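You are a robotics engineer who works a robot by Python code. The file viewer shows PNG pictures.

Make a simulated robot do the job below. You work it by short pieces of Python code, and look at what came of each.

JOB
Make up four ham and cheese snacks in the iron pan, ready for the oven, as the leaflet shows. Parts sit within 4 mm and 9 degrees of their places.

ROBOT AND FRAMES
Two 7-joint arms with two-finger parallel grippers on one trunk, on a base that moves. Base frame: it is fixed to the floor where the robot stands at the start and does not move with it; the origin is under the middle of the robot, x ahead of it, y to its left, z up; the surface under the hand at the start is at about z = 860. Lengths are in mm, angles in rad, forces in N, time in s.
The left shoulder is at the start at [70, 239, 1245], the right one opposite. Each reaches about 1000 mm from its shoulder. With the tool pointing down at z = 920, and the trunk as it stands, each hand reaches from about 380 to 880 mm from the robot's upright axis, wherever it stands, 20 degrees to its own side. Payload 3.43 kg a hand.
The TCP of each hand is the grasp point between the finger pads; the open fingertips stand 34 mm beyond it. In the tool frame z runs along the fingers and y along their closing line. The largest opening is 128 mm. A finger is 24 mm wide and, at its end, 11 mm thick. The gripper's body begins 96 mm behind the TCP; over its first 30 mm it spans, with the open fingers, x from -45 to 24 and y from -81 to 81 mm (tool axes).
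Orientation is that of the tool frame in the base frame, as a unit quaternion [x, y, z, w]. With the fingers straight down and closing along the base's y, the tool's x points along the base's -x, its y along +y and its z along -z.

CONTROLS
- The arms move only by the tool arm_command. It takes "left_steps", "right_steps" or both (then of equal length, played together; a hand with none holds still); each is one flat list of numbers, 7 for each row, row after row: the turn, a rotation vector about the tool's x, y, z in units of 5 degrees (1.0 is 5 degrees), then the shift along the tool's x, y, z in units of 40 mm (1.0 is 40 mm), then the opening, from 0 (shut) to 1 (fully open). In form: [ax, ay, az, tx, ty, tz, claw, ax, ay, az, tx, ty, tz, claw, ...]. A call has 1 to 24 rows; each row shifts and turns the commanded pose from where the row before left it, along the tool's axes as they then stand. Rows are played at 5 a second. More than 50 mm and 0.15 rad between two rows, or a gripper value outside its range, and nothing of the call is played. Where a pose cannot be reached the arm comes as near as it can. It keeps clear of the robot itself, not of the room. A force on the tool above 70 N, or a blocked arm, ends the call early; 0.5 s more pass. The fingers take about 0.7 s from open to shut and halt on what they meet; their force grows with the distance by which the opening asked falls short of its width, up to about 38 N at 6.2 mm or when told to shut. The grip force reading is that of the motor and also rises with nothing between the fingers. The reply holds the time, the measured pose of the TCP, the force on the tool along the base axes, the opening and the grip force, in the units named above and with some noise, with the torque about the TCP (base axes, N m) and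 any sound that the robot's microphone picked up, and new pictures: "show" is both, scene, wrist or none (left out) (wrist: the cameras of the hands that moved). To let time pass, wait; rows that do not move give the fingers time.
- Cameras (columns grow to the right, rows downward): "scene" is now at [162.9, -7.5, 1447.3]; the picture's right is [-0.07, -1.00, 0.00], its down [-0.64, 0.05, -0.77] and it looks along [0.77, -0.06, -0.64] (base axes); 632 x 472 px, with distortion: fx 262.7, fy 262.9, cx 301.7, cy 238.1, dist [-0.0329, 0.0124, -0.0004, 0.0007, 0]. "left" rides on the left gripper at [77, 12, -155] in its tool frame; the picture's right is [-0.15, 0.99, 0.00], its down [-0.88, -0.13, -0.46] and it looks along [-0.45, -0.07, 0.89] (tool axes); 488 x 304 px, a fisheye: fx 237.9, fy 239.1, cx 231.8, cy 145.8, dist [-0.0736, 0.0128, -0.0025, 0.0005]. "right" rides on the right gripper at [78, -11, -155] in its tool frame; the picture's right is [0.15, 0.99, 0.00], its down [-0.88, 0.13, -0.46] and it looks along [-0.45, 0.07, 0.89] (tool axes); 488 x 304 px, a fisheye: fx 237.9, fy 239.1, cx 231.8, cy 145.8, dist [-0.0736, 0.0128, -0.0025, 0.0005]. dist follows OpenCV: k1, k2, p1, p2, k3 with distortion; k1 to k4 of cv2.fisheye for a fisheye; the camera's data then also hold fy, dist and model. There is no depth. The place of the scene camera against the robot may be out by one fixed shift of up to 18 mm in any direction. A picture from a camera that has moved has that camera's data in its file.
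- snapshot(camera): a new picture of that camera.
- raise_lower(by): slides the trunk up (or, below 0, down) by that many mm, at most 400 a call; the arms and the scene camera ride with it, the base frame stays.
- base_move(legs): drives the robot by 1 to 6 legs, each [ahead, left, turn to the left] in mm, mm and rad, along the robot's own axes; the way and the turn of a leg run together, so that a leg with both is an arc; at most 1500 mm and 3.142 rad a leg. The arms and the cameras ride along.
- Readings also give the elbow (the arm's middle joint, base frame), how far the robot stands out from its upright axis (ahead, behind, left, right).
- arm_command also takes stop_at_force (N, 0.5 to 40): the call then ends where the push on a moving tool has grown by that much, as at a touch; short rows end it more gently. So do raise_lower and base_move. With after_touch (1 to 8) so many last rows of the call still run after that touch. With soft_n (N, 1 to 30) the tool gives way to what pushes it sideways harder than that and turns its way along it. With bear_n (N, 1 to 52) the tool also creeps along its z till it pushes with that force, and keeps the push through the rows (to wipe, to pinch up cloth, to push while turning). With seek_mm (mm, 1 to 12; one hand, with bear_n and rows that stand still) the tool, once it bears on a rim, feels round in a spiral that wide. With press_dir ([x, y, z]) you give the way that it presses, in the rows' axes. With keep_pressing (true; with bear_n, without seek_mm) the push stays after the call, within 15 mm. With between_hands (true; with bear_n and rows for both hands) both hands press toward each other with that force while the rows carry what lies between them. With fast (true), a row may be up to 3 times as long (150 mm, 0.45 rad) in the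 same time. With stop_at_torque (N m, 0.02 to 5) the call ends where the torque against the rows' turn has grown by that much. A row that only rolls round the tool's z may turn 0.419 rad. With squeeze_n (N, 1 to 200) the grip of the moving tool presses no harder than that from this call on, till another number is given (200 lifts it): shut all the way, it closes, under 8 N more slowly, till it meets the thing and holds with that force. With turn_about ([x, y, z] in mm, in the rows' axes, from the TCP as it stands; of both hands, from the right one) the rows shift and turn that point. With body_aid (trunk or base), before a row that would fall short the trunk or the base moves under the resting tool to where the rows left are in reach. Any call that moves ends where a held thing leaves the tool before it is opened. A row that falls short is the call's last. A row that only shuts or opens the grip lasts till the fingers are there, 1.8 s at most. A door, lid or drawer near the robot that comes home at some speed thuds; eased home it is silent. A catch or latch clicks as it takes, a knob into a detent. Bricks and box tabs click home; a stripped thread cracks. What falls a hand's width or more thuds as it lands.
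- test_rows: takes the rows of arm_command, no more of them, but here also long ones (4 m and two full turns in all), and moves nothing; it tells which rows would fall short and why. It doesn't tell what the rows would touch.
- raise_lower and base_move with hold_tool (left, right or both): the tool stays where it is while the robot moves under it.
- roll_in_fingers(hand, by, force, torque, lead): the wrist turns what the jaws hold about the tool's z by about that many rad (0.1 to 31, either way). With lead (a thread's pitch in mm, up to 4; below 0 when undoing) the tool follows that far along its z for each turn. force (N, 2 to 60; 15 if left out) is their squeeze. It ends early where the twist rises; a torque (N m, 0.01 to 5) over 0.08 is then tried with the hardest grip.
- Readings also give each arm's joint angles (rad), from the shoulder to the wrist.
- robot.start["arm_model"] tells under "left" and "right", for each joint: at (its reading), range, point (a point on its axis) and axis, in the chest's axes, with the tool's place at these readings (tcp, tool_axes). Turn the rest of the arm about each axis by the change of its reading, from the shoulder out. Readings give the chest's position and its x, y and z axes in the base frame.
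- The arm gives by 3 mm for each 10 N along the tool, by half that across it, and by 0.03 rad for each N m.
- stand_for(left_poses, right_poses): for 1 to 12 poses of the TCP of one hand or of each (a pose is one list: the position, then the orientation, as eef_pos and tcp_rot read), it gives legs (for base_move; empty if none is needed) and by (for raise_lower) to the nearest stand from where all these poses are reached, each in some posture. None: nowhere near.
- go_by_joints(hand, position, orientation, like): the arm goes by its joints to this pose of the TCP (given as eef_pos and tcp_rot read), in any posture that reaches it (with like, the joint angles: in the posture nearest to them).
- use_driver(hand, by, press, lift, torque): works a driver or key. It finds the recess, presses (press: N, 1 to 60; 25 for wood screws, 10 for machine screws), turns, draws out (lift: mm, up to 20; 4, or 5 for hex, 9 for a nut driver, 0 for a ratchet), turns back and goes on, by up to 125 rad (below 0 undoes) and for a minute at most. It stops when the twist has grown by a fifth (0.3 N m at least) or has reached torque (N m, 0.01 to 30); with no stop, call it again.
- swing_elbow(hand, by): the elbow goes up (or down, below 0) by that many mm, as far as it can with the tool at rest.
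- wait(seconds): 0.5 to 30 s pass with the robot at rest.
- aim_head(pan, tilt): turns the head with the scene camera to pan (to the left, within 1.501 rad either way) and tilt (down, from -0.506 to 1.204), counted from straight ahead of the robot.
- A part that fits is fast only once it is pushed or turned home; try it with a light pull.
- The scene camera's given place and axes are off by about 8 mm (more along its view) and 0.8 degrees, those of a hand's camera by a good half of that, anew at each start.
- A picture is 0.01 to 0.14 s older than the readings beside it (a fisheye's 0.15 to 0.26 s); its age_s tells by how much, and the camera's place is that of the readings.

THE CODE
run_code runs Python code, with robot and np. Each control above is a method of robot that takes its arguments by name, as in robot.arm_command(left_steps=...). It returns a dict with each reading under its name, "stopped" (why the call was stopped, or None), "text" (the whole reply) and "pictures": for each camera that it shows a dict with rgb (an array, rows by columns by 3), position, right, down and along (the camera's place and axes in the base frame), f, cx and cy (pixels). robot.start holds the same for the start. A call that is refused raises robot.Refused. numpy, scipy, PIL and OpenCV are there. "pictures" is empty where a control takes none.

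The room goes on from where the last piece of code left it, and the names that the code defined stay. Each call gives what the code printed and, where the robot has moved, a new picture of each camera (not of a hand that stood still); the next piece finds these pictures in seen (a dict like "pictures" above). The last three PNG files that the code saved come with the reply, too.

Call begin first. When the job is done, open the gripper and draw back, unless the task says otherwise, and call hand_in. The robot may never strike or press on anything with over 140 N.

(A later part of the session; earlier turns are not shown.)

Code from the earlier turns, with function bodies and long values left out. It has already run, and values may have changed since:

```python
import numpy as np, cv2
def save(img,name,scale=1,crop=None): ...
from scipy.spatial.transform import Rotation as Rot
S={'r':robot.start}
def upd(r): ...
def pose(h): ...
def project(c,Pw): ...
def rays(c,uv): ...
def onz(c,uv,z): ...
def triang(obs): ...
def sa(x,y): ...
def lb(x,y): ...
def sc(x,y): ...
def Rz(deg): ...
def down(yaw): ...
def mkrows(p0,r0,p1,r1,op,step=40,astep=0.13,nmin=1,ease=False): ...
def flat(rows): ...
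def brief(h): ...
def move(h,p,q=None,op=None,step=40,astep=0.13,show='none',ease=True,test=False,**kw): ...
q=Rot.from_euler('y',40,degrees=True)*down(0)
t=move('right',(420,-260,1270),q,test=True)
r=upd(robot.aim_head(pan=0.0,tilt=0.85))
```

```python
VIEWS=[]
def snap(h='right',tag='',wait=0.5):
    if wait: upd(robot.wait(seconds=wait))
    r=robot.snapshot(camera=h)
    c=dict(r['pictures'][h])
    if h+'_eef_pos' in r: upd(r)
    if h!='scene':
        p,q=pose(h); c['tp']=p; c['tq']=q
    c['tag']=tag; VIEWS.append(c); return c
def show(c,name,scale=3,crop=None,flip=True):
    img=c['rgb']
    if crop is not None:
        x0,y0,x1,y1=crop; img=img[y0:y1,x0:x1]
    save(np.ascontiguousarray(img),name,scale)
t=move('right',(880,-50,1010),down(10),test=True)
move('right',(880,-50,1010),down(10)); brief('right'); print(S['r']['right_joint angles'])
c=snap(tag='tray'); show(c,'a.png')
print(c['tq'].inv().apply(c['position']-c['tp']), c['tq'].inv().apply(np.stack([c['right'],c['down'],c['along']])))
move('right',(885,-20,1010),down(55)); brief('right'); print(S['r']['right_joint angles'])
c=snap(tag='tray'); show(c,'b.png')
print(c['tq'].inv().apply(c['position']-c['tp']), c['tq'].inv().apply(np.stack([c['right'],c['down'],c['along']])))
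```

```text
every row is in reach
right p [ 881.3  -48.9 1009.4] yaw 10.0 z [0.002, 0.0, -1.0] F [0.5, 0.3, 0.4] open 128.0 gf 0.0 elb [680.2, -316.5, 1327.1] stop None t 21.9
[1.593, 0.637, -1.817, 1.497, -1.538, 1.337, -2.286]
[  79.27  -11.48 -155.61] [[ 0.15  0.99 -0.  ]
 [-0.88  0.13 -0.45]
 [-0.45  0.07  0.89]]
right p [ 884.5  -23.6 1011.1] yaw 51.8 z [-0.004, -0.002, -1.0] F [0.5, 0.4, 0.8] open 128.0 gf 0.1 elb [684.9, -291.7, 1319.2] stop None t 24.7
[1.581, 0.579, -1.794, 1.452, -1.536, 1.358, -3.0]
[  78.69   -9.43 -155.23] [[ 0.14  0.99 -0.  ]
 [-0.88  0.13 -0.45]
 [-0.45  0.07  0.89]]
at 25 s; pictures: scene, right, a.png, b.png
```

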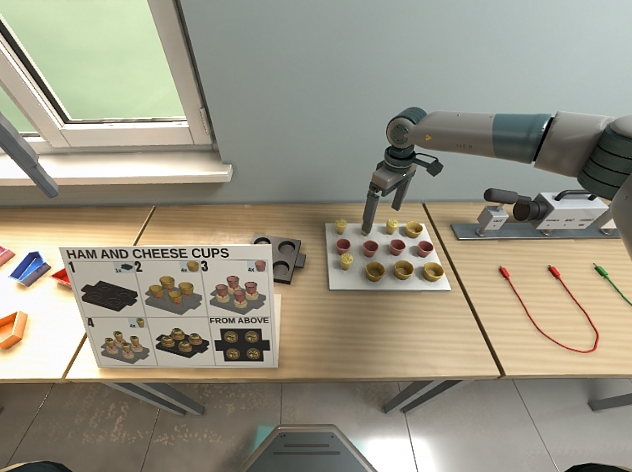

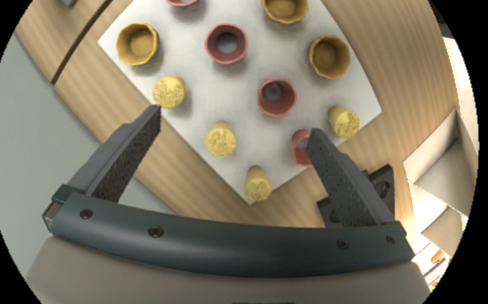

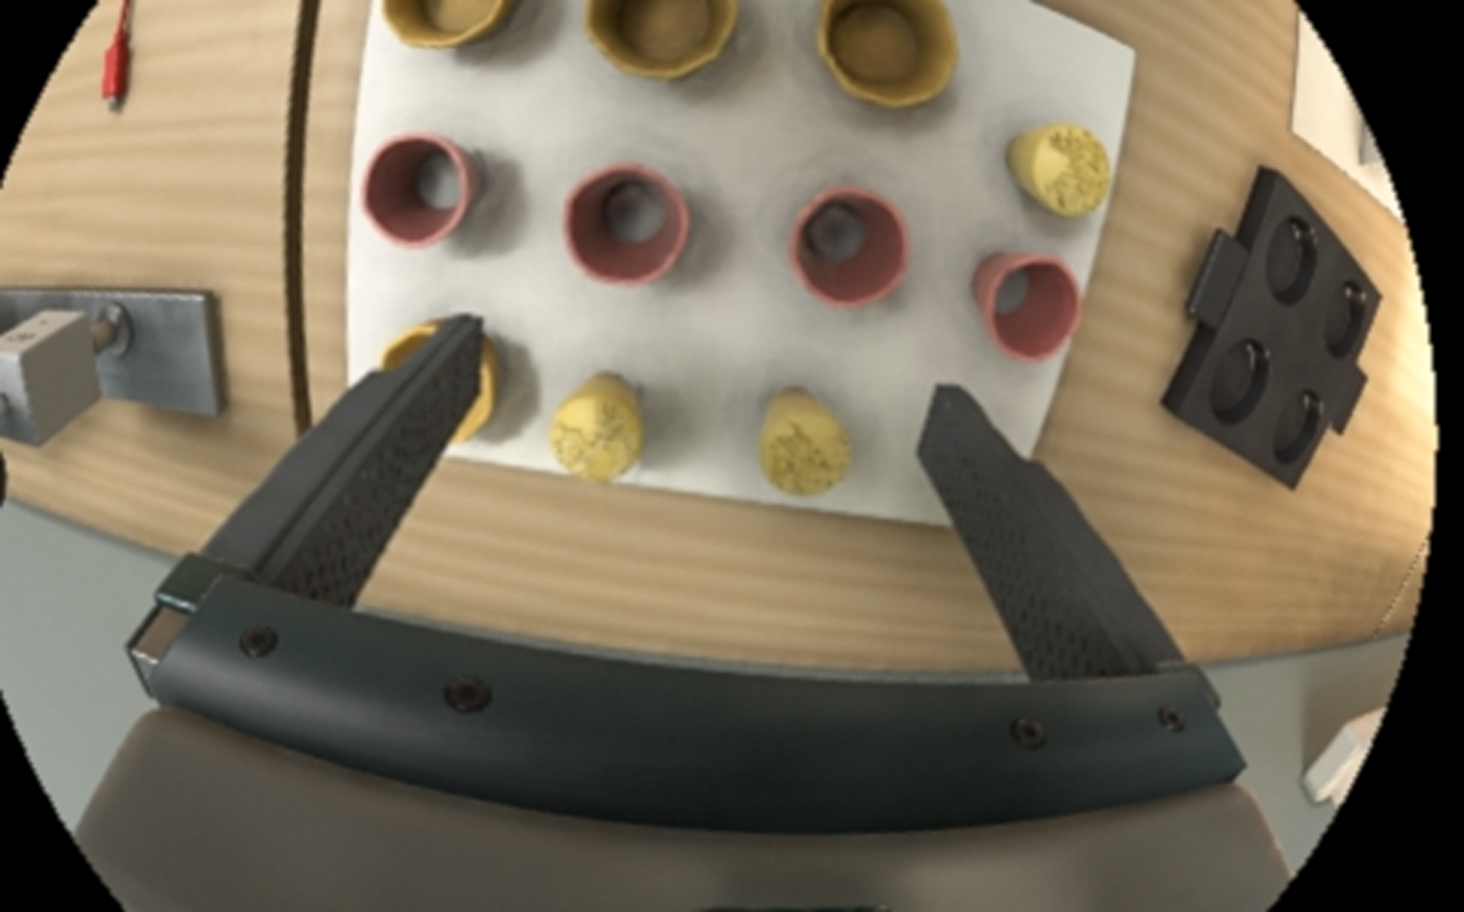

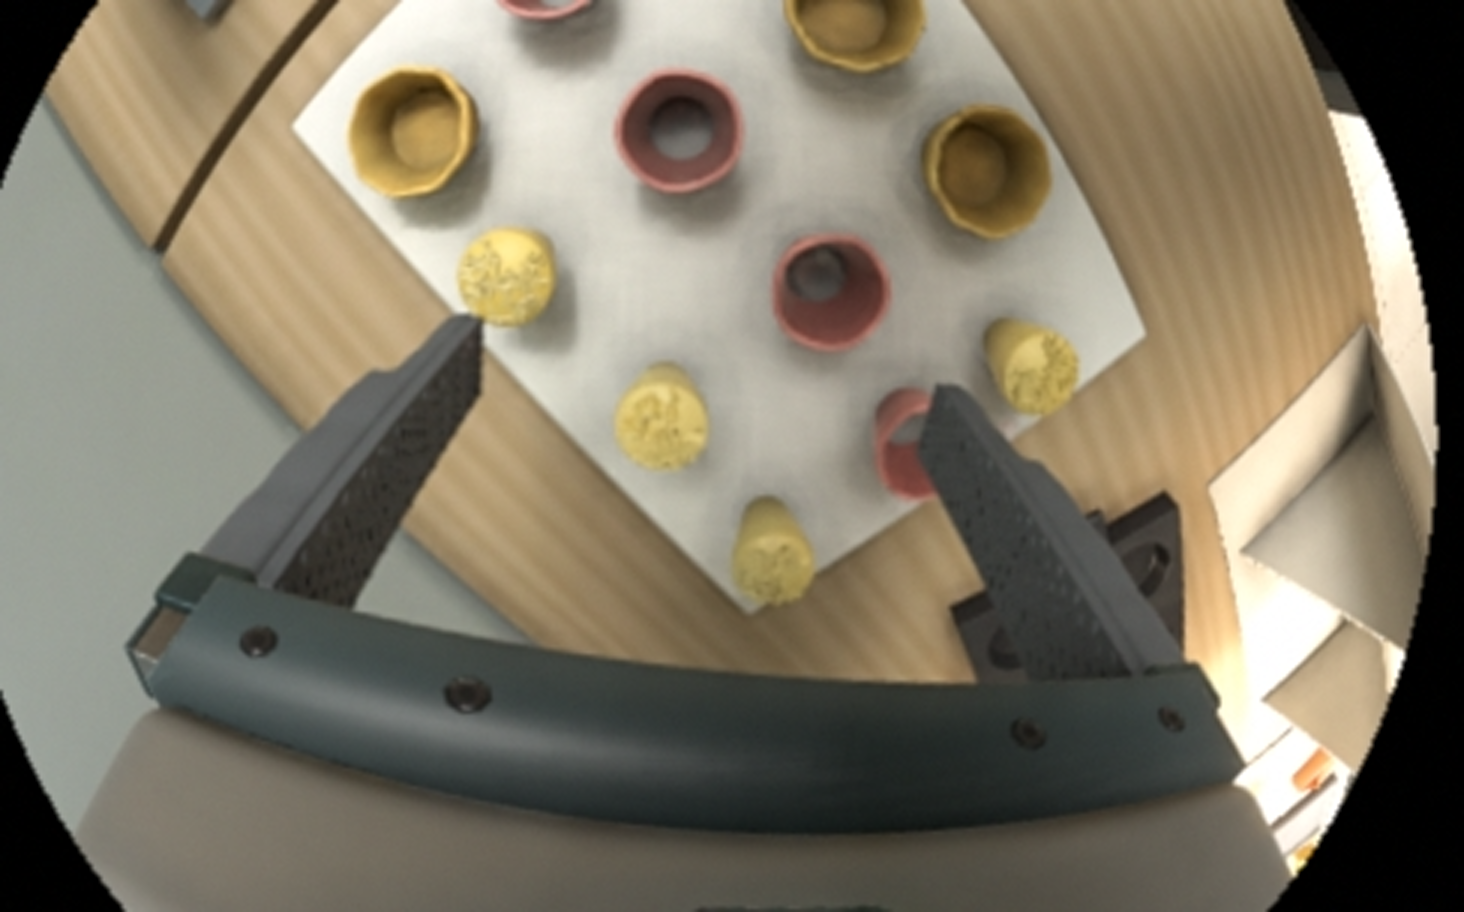

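```python
def meanpose(h='right',n=4):
    ps=[];qs=[]
    for i in range(n):
        upd(robot.wait(seconds=0.5)); p,q=pose(h); ps.append(p); qs.append(q.as_quat())
    return np.array(ps),Rot.from_quat(qs)
ps,qs=meanpose(n=5); print(ps, qs.as_quat())
for p,y in [((830,-20,1010),40),((810,-100,1030),10),((840,-150,1010),-30),((850,-60,1020),-70),((900,-40,1020),-110),((860,10,1010),-30),((840,-60,1100),10)]:
    move('right',p,down(y),astep=0.14); brief('right')
    c=snap(tag='tray')
def mosaic(cs,name,cols=3,scale=1):
    ims=[c['rgb'] if isinstance(c,dict) else c for c in cs]
    while len(ims)%cols: ims.append(np.zeros_like(ims[0]))
    M=np.vstack([np.hstack(ims[i:i+cols]) for i in range(0,len(ims),cols)])
    save(M,name,scale)
mosaic(VIEWS,'a.png')
```

```text
[[ 884.7  -23.5 1011. ]
 [ 884.7  -23.5 1011. ]
 [ 884.7  -23.5 1011. ]
 [ 884.7  -23.5 1011. ]
 [ 884.7  -23.5 1011. ]] [[-0.44  0.9   0.   -0.  ]
 [-0.44  0.9   0.   -0.  ]
 [-0.44  0.9   0.   -0.  ]
 [-0.44  0.9   0.   -0.  ]
 [-0.44  0.9   0.   -0.  ]]
right p [ 829.8  -18.8 1009.5] yaw 40.0 z [0.007, -0.002, -1.0] F [-1.2, 0.1, 0.7] open 128.0 gf 0.1 elb [677.3, -320.1, 1322.8] stop None t 29.0
right p [ 809.5 -101.9 1032. ] yaw 9.9 z [0.0, -0.004, -1.0] F [-0.1, 0.6, 0.2] open 128.0 gf 0.1 elb [638.7, -390.2, 1332.1] stop None t 31.1
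right p [ 838.7 -150.2 1010.3] yaw -29.9 z [-0.006, 0.002, -1.0] F [0.1, -0.8, 0.2] open 128.0 gf 0.1 elb [628.9, -407.4, 1323.6] stop None t 34.2
right p [ 853.4  -60.8 1019.3] yaw -69.9 z [0.005, 0.004, -1.0] F [0.6, 1.6, -0.9] open 128.0 gf 0.2 elb [668.0, -342.6, 1319.9] stop None t 37.3
right p [ 898.3  -39.9 1020. ] yaw -110.4 z [0.003, -0.0, -1.0] F [0.3, -0.2, 0.0] open 128.0 gf 0.0 elb [684.7, -297.8, 1320.1] stop None t 39.9
right p [ 859.9   12.7 1008.8] yaw -29.8 z [-0.004, 0.001, -1.0] F [0.2, -0.6, -0.3] open 128.0 gf 0.1 elb [693.0, -275.9, 1313.4] stop None t 43.4
right p [ 841.   -60.4 1098.7] yaw 9.9 z [-0.004, -0.0, -1.0] F [-1.1, -0.6, -0.4] open 128.0 gf 0.2 elb [663.7, -350.5, 1351.5] stop None t 45.8
at 46 s; pictures: scene, right, a.png
```

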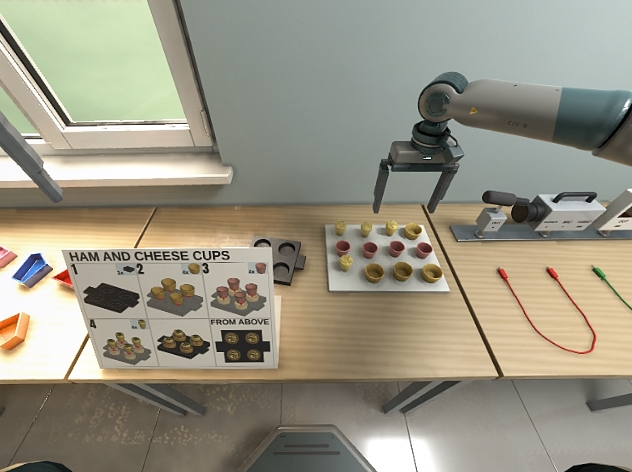

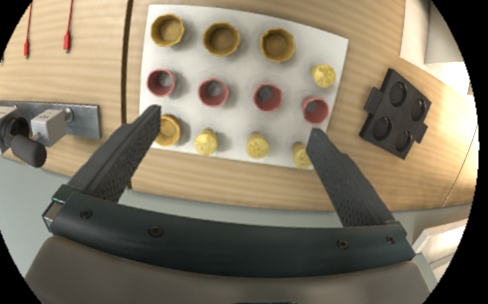

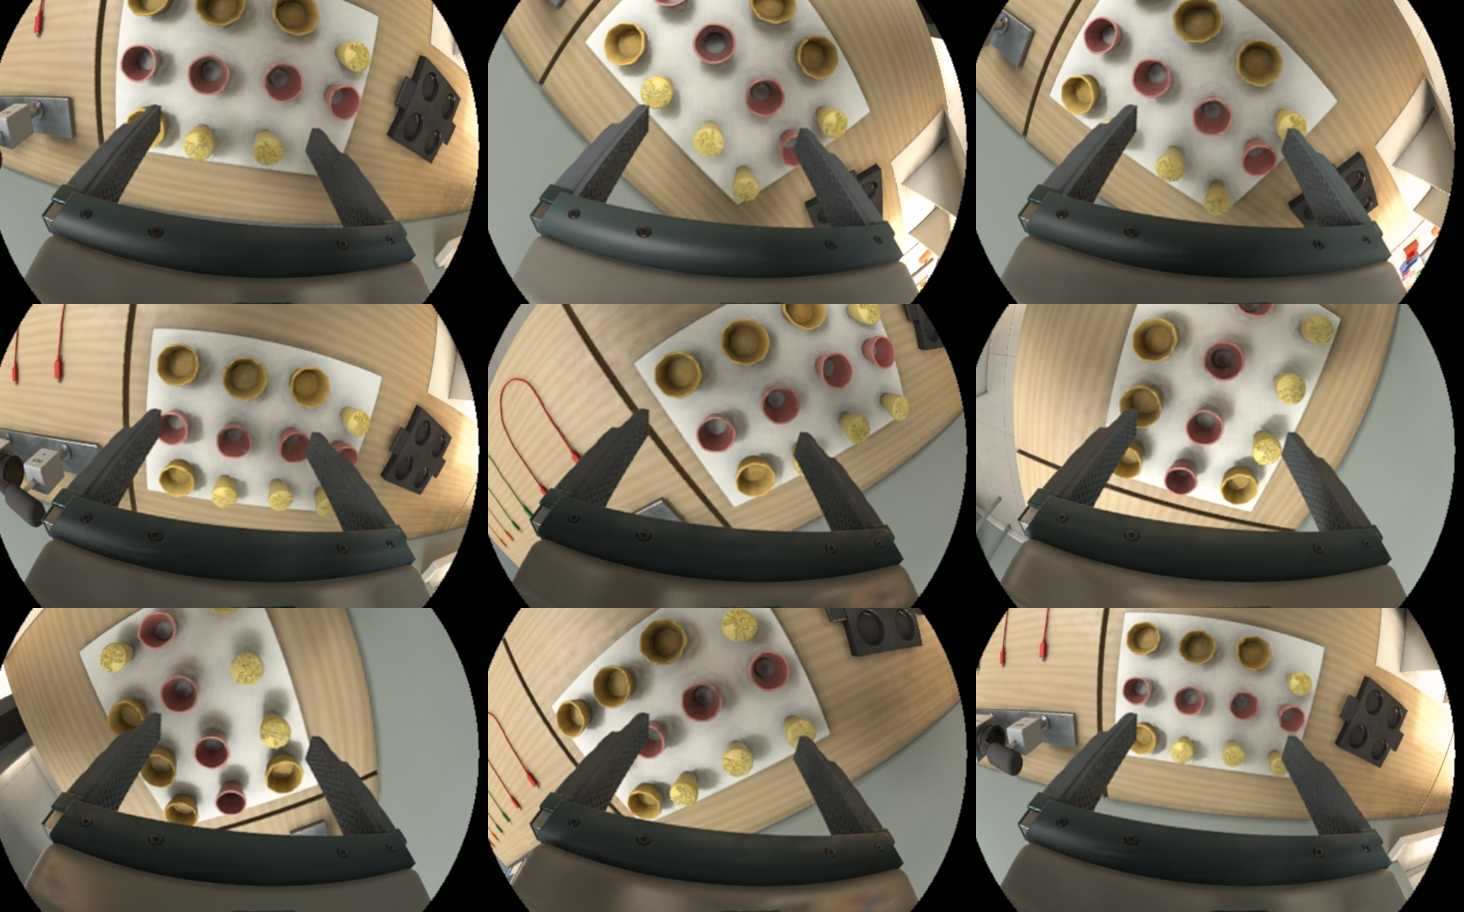

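```python
for c in VIEWS:
    Rc=np.stack([c['right'],c['down'],c['along']],1)
    Rt=Rot.from_matrix(c['tq'].inv().as_matrix()@Rc)
    print(c['tq'].inv().apply(c['position']-c['tp']), Rt.as_euler('xyz',degrees=True), c['age_s'])
r=robot.snapshot(camera='right'); print(r['text']); print({k:v for k,v in r['pictures']['right'].items() if k!='rgb'})
c=VIEWS[-1]
init={'P1':(278,44),'P2':(221,39),'P3':(167,30),'P4':(166,131),'H1':(316,110),'H2':(267,97),'H3':(213,93),'H4':(160,82),'C1':(324,75),'C2':(303,156),'C3':(258,148),'C4':(206,144)}
OBJ={k:onz(c,[v],{'P':898,'H':903,'C':910}[k[0]])[0][:2] for k,v in init.items()}
print(OBJ)
for k in ['P1','H2','C3']:
    u,v=init[k]; print(k,c['rgb'][v,u-24:u+25:2].tolist())
```

```text
[  79.27  -11.48 -155.61] [-26.98   0.07  81.51] 0.161
[  78.69   -9.43 -155.23] [-26.98   0.03  81.69] 0.174
[  79.09  -11.26 -155.28] [-27.05  -0.04  81.66] 0.17
[  78.06  -10.53 -151.83] [-27.06   0.05  81.62] 0.167
[  77.68  -11.53 -152.13] [-27.19   0.07  81.61] 0.18
[  78.92  -12.87 -153.54] [-27.03  -0.05  81.58] 0.16
[  78.14  -13.48 -154.  ] [-27.15  -0.19  81.5 ] 0.191
[  77.6   -11.75 -155.01] [-27.06   0.    81.58] 0.17
[  78.13   -9.35 -154.99] [-27.07  -0.13  81.46] 0.184
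taken
{'position': array([ 766.2,  -82.7, 1254. ]), 'right': array([-0.31,  0.95, -0.  ]), 'down': array([0.85, 0.28, 0.45]), 'along': array([ 0.43,  0.14, -0.89]), 'f': 237.9, 'cx': 231.8, 'cy': 145.8, 'fy': 239.1, 'dist': array([-0.07,  0.01, -0.  ,  0.  ]), 'model': 'fisheye', 'age_s': 0.184}
{'P1': array([754.97, -14.34]), 'P2': array([776.35, -96.56]), 'P3': array([ 783.59, -180.17]), 'P4': array([ 945.87, -140.29]), 'H1': array([830.13,  82.39]), 'H2': array([838.72,  -2.32]), 'H3': array([859.11, -82.55]), 'H4': array([ 865.35, -167.59]), 'C1': array([771.33,  68.25]), 'C2': array([911.68,  94.03]), 'C3': array([921.97,  13.46]), 'C4': array([941.72, -69.25])}
P1 [[140, 136, 122], [137, 133, 120], [132, 125, 108], [147, 126, 84], [116, 94, 48], [66, 49, 19], [78, 60, 28], [94, 73, 37], [97, 75, 38], [103, 80, 41], [112, 86, 46], [113, 88, 47], [108, 85, 45], [107, 85, 46], [103, 81, 45], [104, 83, 48], [94, 74, 37], [104, 80, 39], [117, 92, 45], [134, 107, 54], [153, 133, 89], [165, 157, 139], [164, 161, 148], [166, 162, 150], [174, 170, 158]]
H2 [[173, 168, 156], [176, 171, 159], [171, 167, 155], [165, 161, 151], [169, 158, 146], [153, 119, 105], [100, 66, 55], [72, 51, 43], [58, 43, 39], [59, 52, 48], [69, 64, 59], [71, 67, 61], [75, 70, 64], [82, 68, 64], [88, 61, 56], [95, 60, 54], [99, 61, 55], [103, 64, 57], [111, 67, 60], [148, 104, 94], [148, 128, 117], [145, 138, 126], [147, 143, 129], [156, 151, 137], [162, 157, 144]]
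C3 [[203, 201, 187], [205, 204, 190], [204, 203, 189], [203, 203, 189], [204, 202, 190], [203, 199, 181], [196, 184, 138], [193, 174, 102], [193, 172, 94], [194, 173, 97], [179, 158, 85], [188, 169, 96], [165, 147, 78], [178, 159, 91], [180, 161, 93], [180, 162, 94], [168, 149, 85], [159, 146, 100], [137, 133, 111], [140, 138, 122], [143, 139, 124], [148, 145, 130], [149, 147, 132], [155, 153, 139], [154, 151, 138]]
at 46 s; pictures: none, as the robot has not moved
```

```python
from scipy.ndimage import map_coordinates, gaussian_filter
from scipy.optimize import least_squares
from scipy.spatial import ConvexHull
def chroma(c):
    if 'chr' not in c:
        im=c['rgb'].astype(float)
        c['chr']={'Y':gaussian_filter((im[...,0]*0.93-im[...,2]),0.6),'R':gaussian_filter(im[...,0]-im[...,1]*1.03,0.6),'L':gaussian_filter(im@[0.299,0.587,0.114],0.5)}
    return c['chr']
# fixed occlusion mask (open fingers + body)
MASK=np.zeros((304,488),np.uint8)
cv2.fillPoly(MASK,[np.array([(0,180),(58,180),(118,119),(151,100),(166,102),(166,132),(124,198),(240,220),(336,222),(302,152),(308,124),(324,124),(352,152),(398,216),(488,216),(488,304),(0,304)])],1)
def Rcam(c): return np.stack([c['right'],c['down'],c['along']],1)
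def corr(c,e,dv=None):
    # e: mount error (3 rot, 3 shift in camera axes), dv: per view (3 rot, 3 shift base)
    R=Rcam(c); U,_,Vt=np.linalg.svd(R); R=U@Vt
    p=c['position']+R@e[3:6]; R=R@Rot.from_rotvec(e[:3]).as_matrix()
    if dv is not None:
        R=Rot.from_rotvec(dv[:3]).as_matrix()@R; p=p+dv[3:6]
    d=dict(c); d['position']=p; d['right'],d['down'],d['along']=R.T
    return d
def circ(xy,z,r,n=48):
    a=np.linspace(0,2*np.pi,n,endpoint=False)
    return np.stack([xy[0]+r*np.cos(a),xy[1]+r*np.sin(a),np.full(n,z)],1)
def sil(c,xy,z0,z1,r0,r1,n=40):
    pts=project(c,np.vstack([circ(xy,z0,r0),circ(xy,z1,r1)]))
    h=pts[ConvexHull(pts).vertices]; h=np.vstack([h,h[:1]])
    L=np.r_[0,np.cumsum(np.linalg.norm(np.diff(h,axis=0),axis=1))]
    s=np.linspace(0,L[-1],n,endpoint=False)
    q=np.stack([np.interp(s,L,h[:,0]),np.interp(s,L,h[:,1])],1)
    t=np.roll(q,-1,0)-np.roll(q,1,0); t/=np.linalg.norm(t,axis=1)[:,None]
    nn=np.stack([t[:,1],-t[:,0]],1)
    if np.sum((q-q.mean(0))*nn)<0: nn=-nn
    return q,nn
def edges(c,q,nn,ch,w=5,mask=MASK):
    C=chroma(c); s=np.arange(-w-2,w+2.01,0.25); out=[]
    for p,n in zip(q,nn):
        pts=p+s[:,None]*n
        if pts[:,0].min()<2 or pts[:,0].max()>485 or pts[:,1].min()<1 or pts[:,1].max()>302: continue
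        if mask is not None and mask[pts[:,1].astype(int),pts[:,0].astype(int)].any(): continue
        v=map_coordinates(C[ch],[pts[:,1],pts[:,0]],order=1)
        g=v[:-8]-v[8:]; i=np.argmax(g)
        if i==0 or i==len(g)-1 or g[i]<(12 if ch=='Y' else 8): continue
        o=map_coordinates(C['Y'],[[p[1]+(s[i+4]+4)*n[1]],[p[0]+(s[i+4]+4)*n[0]]],order=1)[0]
        if o>22: continue
        gg=np.clip(g-0.6*g[i],0,None); gg[np.abs(np.arange(len(g))-i)>8]=0
        out.append(p+(gg@s[4:-4]/gg.sum())*n)
    return np.array(out).reshape(-1,2)
def camrays(c,uv):
    d=dict(c); d['right'],d['down'],d['along']=np.eye(3); return rays(d,uv)
def coneres(cc,X,xy,z0,z1,r0,r1):
    d=X@np.stack([cc['right'],cc['down'],cc['along']])
    s=np.linspace(0,1,9); z=z0+(z1-z0)*s; r=r0+(r1-r0)*s
    t=(z[None]-cc['position'][2])/d[:,2:3]
    px=cc['position'][0]+t*d[:,0:1]-xy[0]; py=cc['position'][1]+t*d[:,1:2]-xy[1]
    return (np.hypot(px,py)-r).min(1)
DIM={'P':[21,28,32],'H':[13,23,38],'C':[11,18,45]}  # r0,r1,h
Z0=866.; E=np.zeros(6); DV=[np.zeros(6) for c in VIEWS]
names=list(OBJ)
def overlay(c,cc,items,scale=3):
    im=cv2.resize(c['rgb'],None,fx=scale,fy=scale,interpolation=cv2.INTER_CUBIC)
    for pts,col in items:
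        uv=project(cc,pts)
        for u in uv:
            if np.all(np.abs(u)<2000): cv2.circle(im,tuple(np.round((u+.5)*scale-.5).astype(int).tolist()),1,col,-1)
    return im
def fit_tray(w,sp=1.0):
    global Z0,E,DV
    obs=[]
    for vi,c in enumerate(TV):
        cc=corr(c,E,DV[vi])
        for k in names:
            r0,r1,h=DIM[k[0]]
            q,nn=sil(cc,OBJ[k],Z0,Z0+h,r0,r1)
            e=edges(c,q,nn,'R' if k[0]=='H' else 'Y',w)
            if len(e)>=8: obs.append((vi,k,camrays(c,e)))
    x0=np.r_[E,Z0,np.ravel([DIM[t] for t in 'PHC']),np.ravel([OBJ[k] for k in names]),np.ravel(DV)]
    def f(x):
        e=x[:6]; z0=x[6]; dm=dict(zip('PHC',x[7:16].reshape(3,3))); ob=dict(zip(names,x[16:40].reshape(12,2))); dv=x[40:].reshape(-1,6)
        cs=[corr(c,e,dv[i]) for i,c in enumerate(TV)]
        res=[coneres(cs[vi],X,ob[k],z0,z0+dm[k[0]][2],dm[k[0]][0],dm[k[0]][1]) for vi,k,X in obs]
        return np.r_[np.concatenate(res),e[:3]/0.006*1.5,e[3:]/3*1.5,(dv[:,:3]/0.0015).ravel()*1.5,(dv[:,3:]/sp).ravel()*1.5]
    s=least_squares(f,x0,loss='soft_l1',f_scale=1.0,x_scale='jac',max_nfev=15)
    x=s.x; E=x[:6]; Z0=x[6]
    for t,v in zip('PHC',x[7:16].reshape(3,3)): DIM[t]=list(v)
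    for k,v in zip(names,x[16:40].reshape(12,2)): OBJ[k]=v
    DV=list(x[40:].reshape(-1,6))
    n=sum(len(o[2]) for o in obs)
    print('n',n,'med',np.median(np.abs(s.fun[:n])),'E',np.degrees(E[:3]),E[3:],'Z0',Z0,{k:np.round(v,1).tolist() for k,v in DIM.items()})
TV=list(VIEWS)
for w in (9,6,4,3): fit_tray(w)
print(OBJ)
for c,d in zip(TV,DV): print(np.degrees(d[:3]),d[3:], 'tcp-implied',c['tp']+c['tq'].apply([78.3,-11.3,-154.3])-c['position'])
def items_tray():
    it=[]
    for k in names:
        r0,r1,h=DIM[k[0]]; it+= [(circ(OBJ[k],Z0,r0,24),(0,0,255)),(circ(OBJ[k],Z0+h,r1,24),(0,255,0))]
    return it
save(overlay(TV[3],corr(TV[3],E,DV[3]),items_tray()),'a.png')
save(overlay(TV[6],corr(TV[6],E,DV[6]),items_tray()),'b.png')
```

```text
n 3038 med 0.25072523166210203 E [ 0.1  -0.    0.02] [-3.89 -0.35  5.02] Z0 878.1061814866556 {'P': [20.1, 26.5, 28.3], 'H': [15.1, 22.9, 32.2], 'C': [10.6, 18.4, 39.5]}
n 3077 med 0.25495532601489757 E [ 0.09  0.02 -0.01] [-3.61  2.63  0.9 ] Z0 884.8945508351193 {'P': [20.0, 26.4, 28.0], 'H': [15.0, 22.8, 31.8], 'C': [10.6, 18.3, 39.1]}
n 3113 med 0.257821577799767 E [ 0.09  0.03 -0.01] [-3.63  2.68  0.91] Z0 885.0345632321557 {'P': [20.0, 26.4, 28.0], 'H': [15.0, 22.8, 31.8], 'C': [10.6, 18.3, 39.1]}
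n 3125 med 0.25615180746391886 E [ 0.09  0.02 -0.01] [-3.61  2.64  0.9 ] Z0 884.921650873012 {'P': [20.0, 26.4, 28.0], 'H': [15.0, 22.8, 31.8], 'C': [10.6, 18.3, 39.1]}
{'P1': array([759.42, -21.16]), 'P2': array([778.08, -99.64]), 'P3': array([ 785.17, -179.87]), 'P4': array([ 942.23, -143.86]), 'H1': array([831.63,  72.3 ]), 'H2': array([838.61,  -7.99]), 'H3': array([857.3 , -86.65]), 'H4': array([ 864.53, -167.19]), 'C1': array([774.55,  59.72]), 'C2': array([911.24,  85.25]), 'C3': array([918.26,   4.79]), 'C4': array([937.15, -73.98])}
[ 0.   -0.   -0.02] [-0.07  0.   -0.41] tcp-implied [ 0.93  0.34 -1.31]
[ 0.   -0.03  0.01] [ 0.53 -0.02 -0.03] tcp-implied [ 1.71 -0.85 -0.94]
[ 0.01 -0.    0.01] [ 0.02 -0.09  0.16] tcp-implied [ 0.64  0.48 -0.98]
[ 0.01 -0.02  0.01] [0.21 0.64 0.79] tcp-implied [-0.11 -0.79  2.47]
[ 0.02 -0.01 -0.  ] [-0.01  1.87  0.79] tcp-implied [-0.41  0.51  2.17]
[-0.01  0.01  0.  ] [-0.09  0.05  0.17] tcp-implied [ 1.68 -0.04  0.77]
[-0.03 -0.01 -0.02] [-0.05 -0.51  0.21] tcp-implied [ 2.09 -0.61  0.31]
[-0.    0.05  0.02] [-0.45 -0.57 -1.06] tcp-implied [-0.39  0.74 -0.71]
[-0.01  0.05 -0.03] [-0.03 -0.21 -1.43] tcp-implied [ 0.16 -1.95 -0.69]
at 46 s; pictures: a.png, b.png
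```

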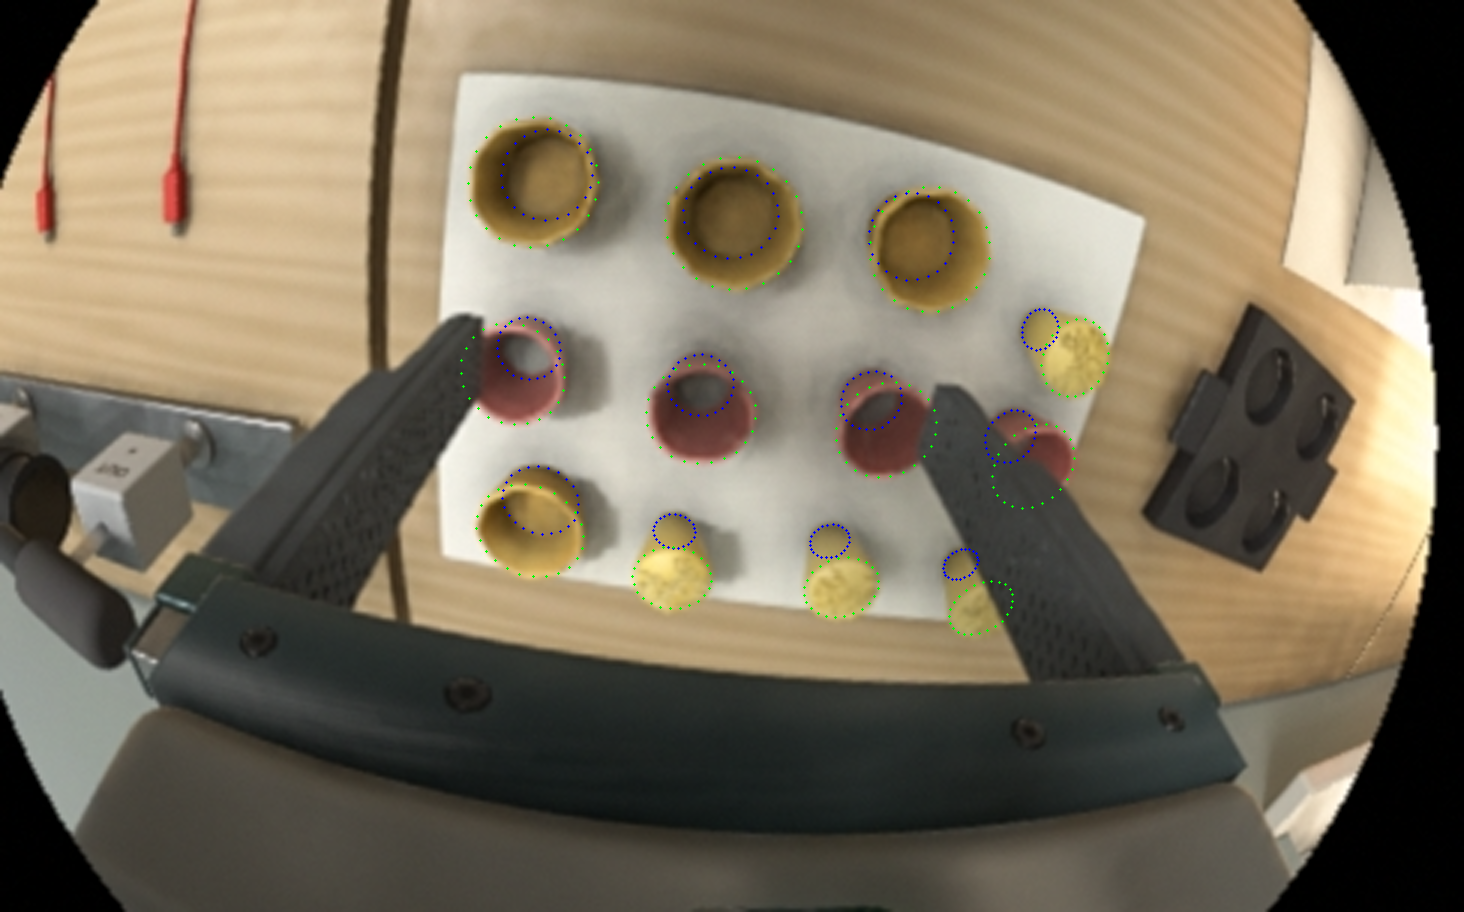

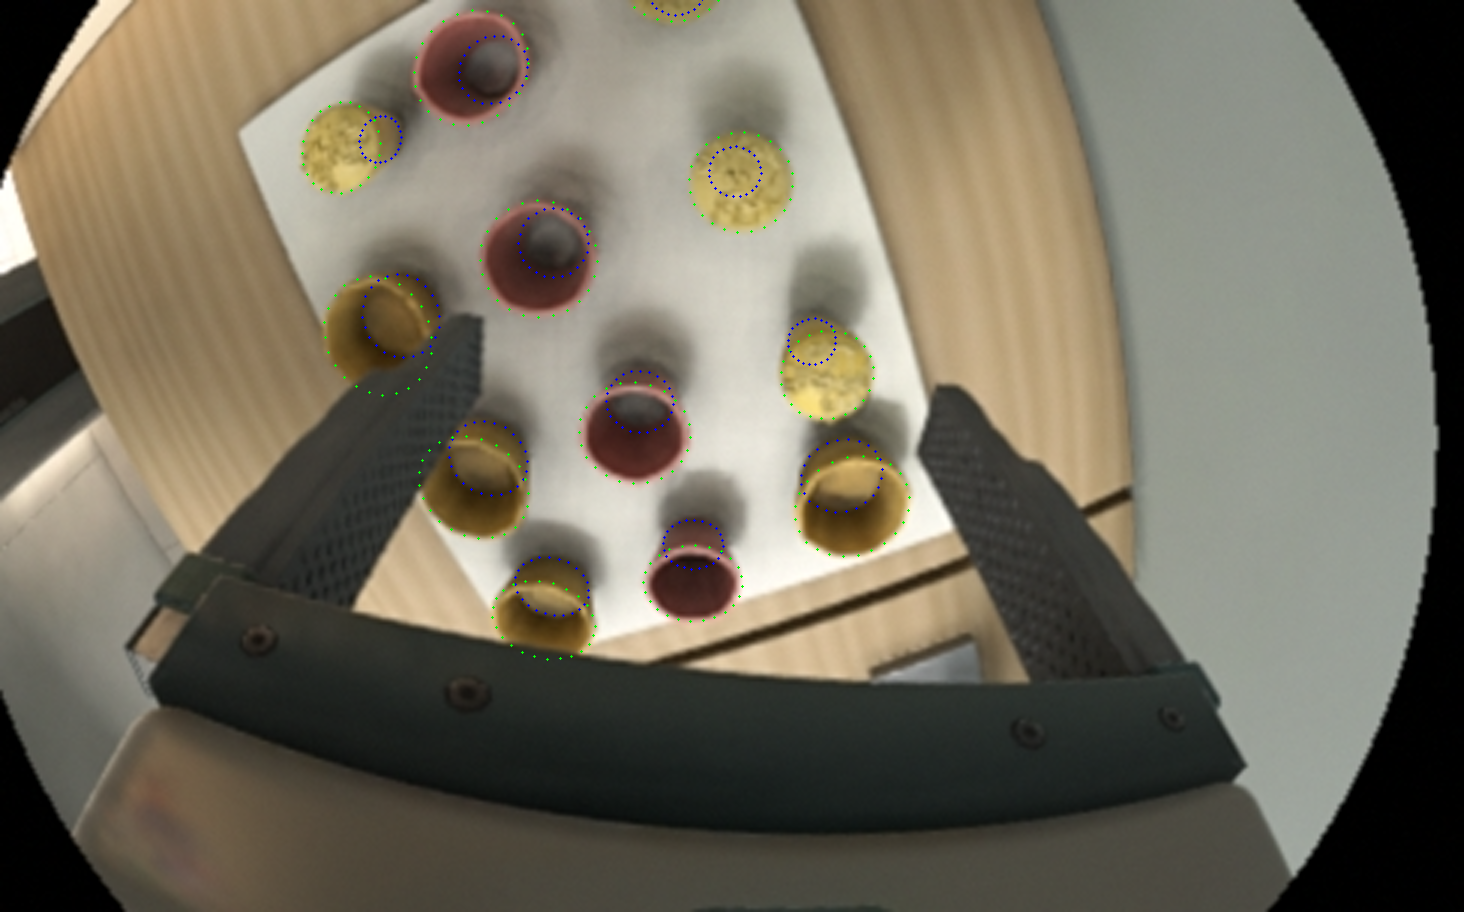

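```python
PV=[]
for p,y in [((830,180,1060),50),((820,260,1030),65),((800,320,1020),80)]:
    move('right',p,down(y),astep=0.14); brief('right'); print(S['r']['right_joint angles'])
    PV.append(snap(tag='pan'))
show(PV[1],'a.png'); show(PV[2],'b.png')
```

```text
right p [ 829.6  180.3 1060.2] yaw 50.1 z [0.005, 0.003, -1.0] F [0.4, 0.0, 0.2] open 128.0 gf 0.1 elb [708.9, -139.0, 1331.1] stop None t 48.6
[1.595, 0.222, -1.667, 1.375, -1.536, 1.482, -2.688]
right p [ 819.2  259.7 1030.2] yaw 65.1 z [-0.001, 0.002, -1.0] F [-0.8, 0.0, -0.1] open 128.0 gf 0.1 elb [702.4, -60.9, 1305.0] stop None t 50.6
[1.543, 0.033, -1.676, 1.178, -1.559, 1.457, -2.957]
right p [ 815.9  268.3 1029.9] yaw 67.6 z [0.001, 0.003, -1.0] F [-0.3, 0.3, -0.7] open 128.0 gf 0.0 elb [698.5, -47.9, 1304.4] stop None t 51.8
[1.539, 0.01, -1.676, 1.157, -1.559, 1.457, -2.995]
at 52 s; pictures: scene, right, a.png, b.png
```

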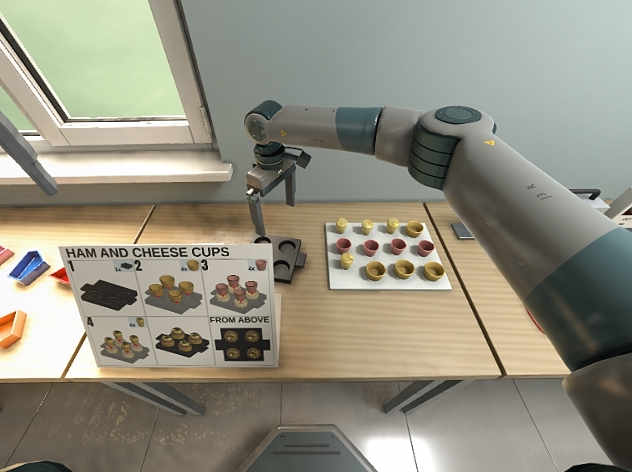

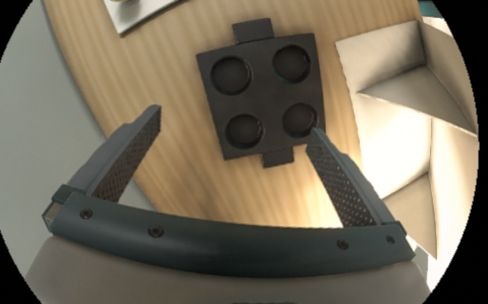

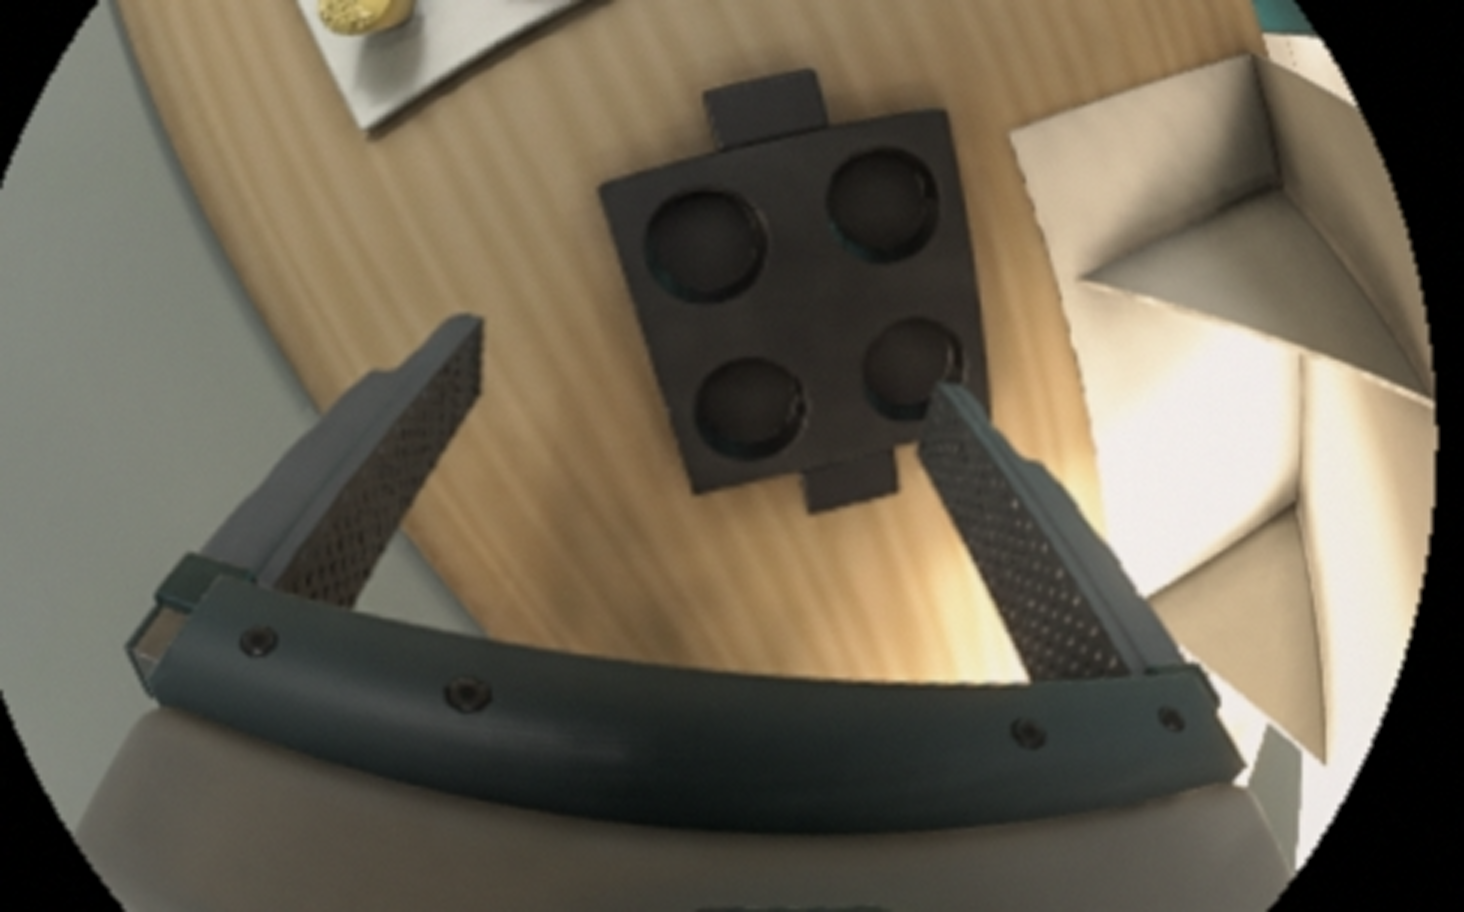

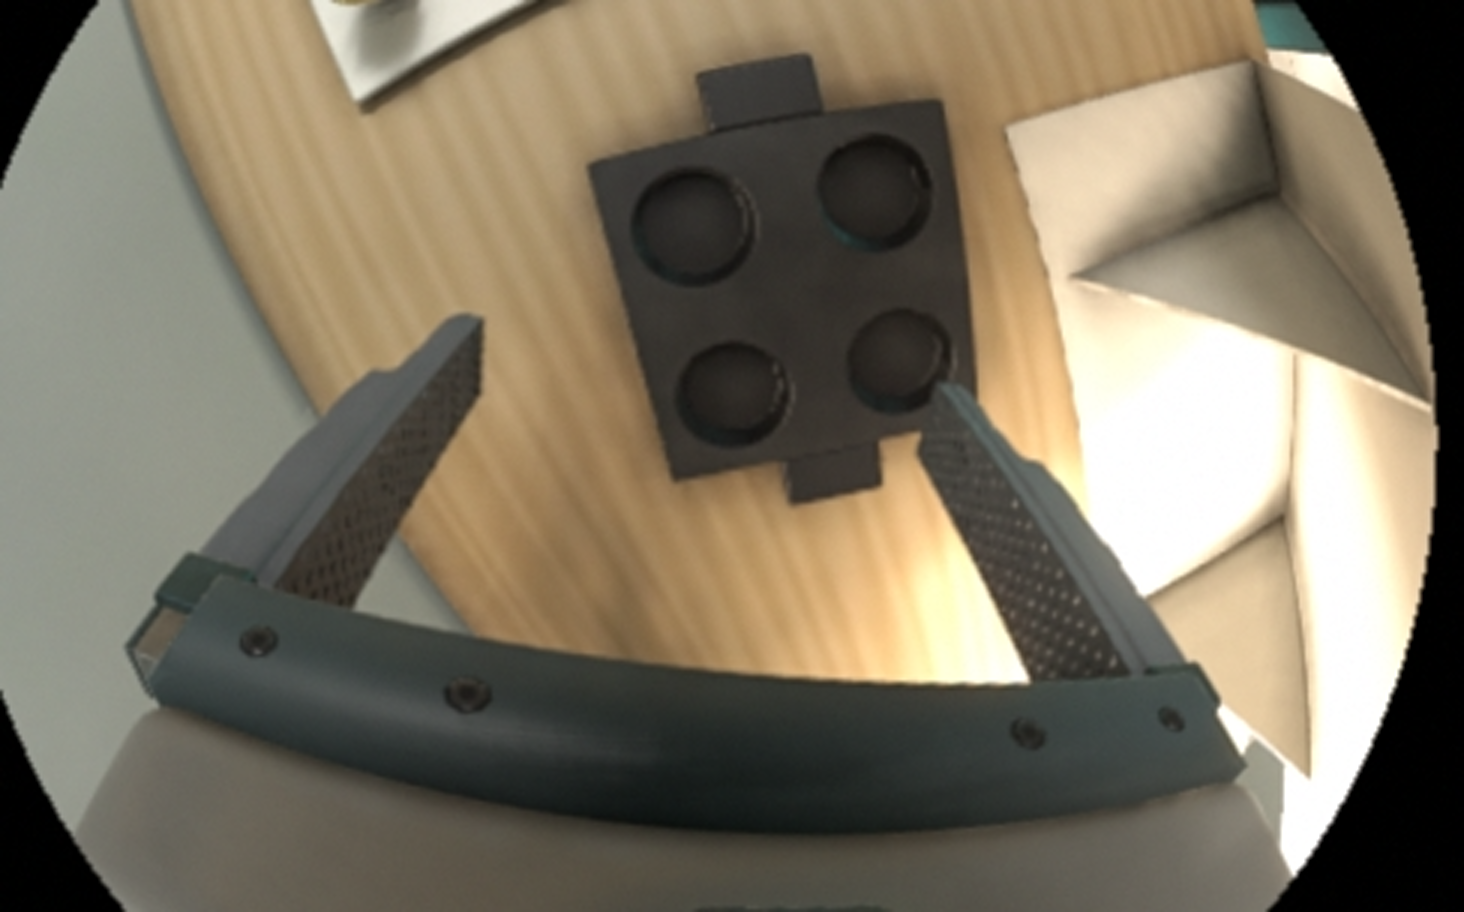

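```python
for p,y in [((800,310,1010),45),((850,300,1000),10),((830,230,1010),-25),((790,220,1030),40)]:
    r=move('right',p,down(y),astep=0.14); brief('right'); print(S['r']['right_joint angles'])
    PV.append(snap(tag='pan'))
print(r['text'])
show(PV[3],'a.png'); show(PV[4],'b.png'); show(PV[5],'c.png')
```

```text
right p [ 800.4  311.7 1008. ] yaw 45.0 z [-0.003, -0.003, -1.0] F [-0.2, -1.0, 0.2] open 128.0 gf 0.1 elb [684.2, -8.0, 1291.8] stop None t 53.8
[1.508, -0.096, -1.688, 1.049, -1.569, 1.445, -2.604]
right p [ 849.2  299.9 1000.7] yaw 10.0 z [0.006, -0.001, -1.0] F [0.1, -0.5, 0.5] open 128.0 gf 0.1 elb [680.0, 5.1, 1283.0] stop None t 56.3
[1.491, -0.126, -1.686, 0.846, -1.569, 1.435, -2.161]
right p [ 829.2  228.9 1009.8] yaw -25.3 z [0.0, 0.0, -1.0] F [-0.4, 0.1, -0.4] open 128.0 gf 0.2 elb [706.3, -87.5, 1295.4] stop None t 58.6
[1.518, 0.096, -1.691, 1.216, -1.58, 1.433, -1.4]
right p [ 790.9  220.3 1030.7] yaw 39.9 z [-0.005, 0.002, -1.0] F [0.1, 0.4, -0.3] open 128.0 gf 0.0 elb [708.6, -107.7, 1311.1] stop None t 61.7
[1.546, 0.15, -1.677, 1.403, -1.576, 1.454, -2.407]
time: 61.7
left_eef_pos: [473.7, 529.5, 1331.2]
left_tcp_rot: [-0.347, 0.938, -0.001, 0.001]
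left_contact_force: [0.0, 0.3, 0.4]
left_ft_torque: [0.02, -0.01, -0.02]
left_opening: 127.9
left_gripper_force: 0.0
left_joint angles: [2.136, 1.272, -1.426, 2.173, -1.011, 2.011, -1.571]
left_elbow: [255.0, 735.4, 1407.2]
right_eef_pos: [790.9, 220.3, 1030.7]
right_tcp_rot: [-0.341, 0.94, 0.002, -0.002]
right_contact_force: [0.1, 0.4, -0.3]
right_ft_torque: [-0.05, 0.01, 0.03]
right_opening: 128.0
right_gripper_force: 0.0
right_joint angles: [1.546, 0.15, -1.677, 1.403, -1.576, 1.454, -2.407]
right_elbow: [708.6, -107.7, 1311.1]
right joints allow a turn about the tool's z of: [5.411, -0.524]
trunk travel left (down, up): [-799.0, 141.0]
robot x, y, heading: [169.2, 66.6, 0.171]
stands out: [691.0, 299.0, 717.0, 339.0]
chest position: [175.0, 73.9, 1321.3]
chest axes: [[0.9844, 0.1758, -0.0038], [-0.1758, 0.9844, -0.0019], [0.0034, 0.0025, 1.0]]
head pan, tilt: [0.0, 0.848]
at 62 s; pictures: scene, right, a.png, b.png, c.png
```

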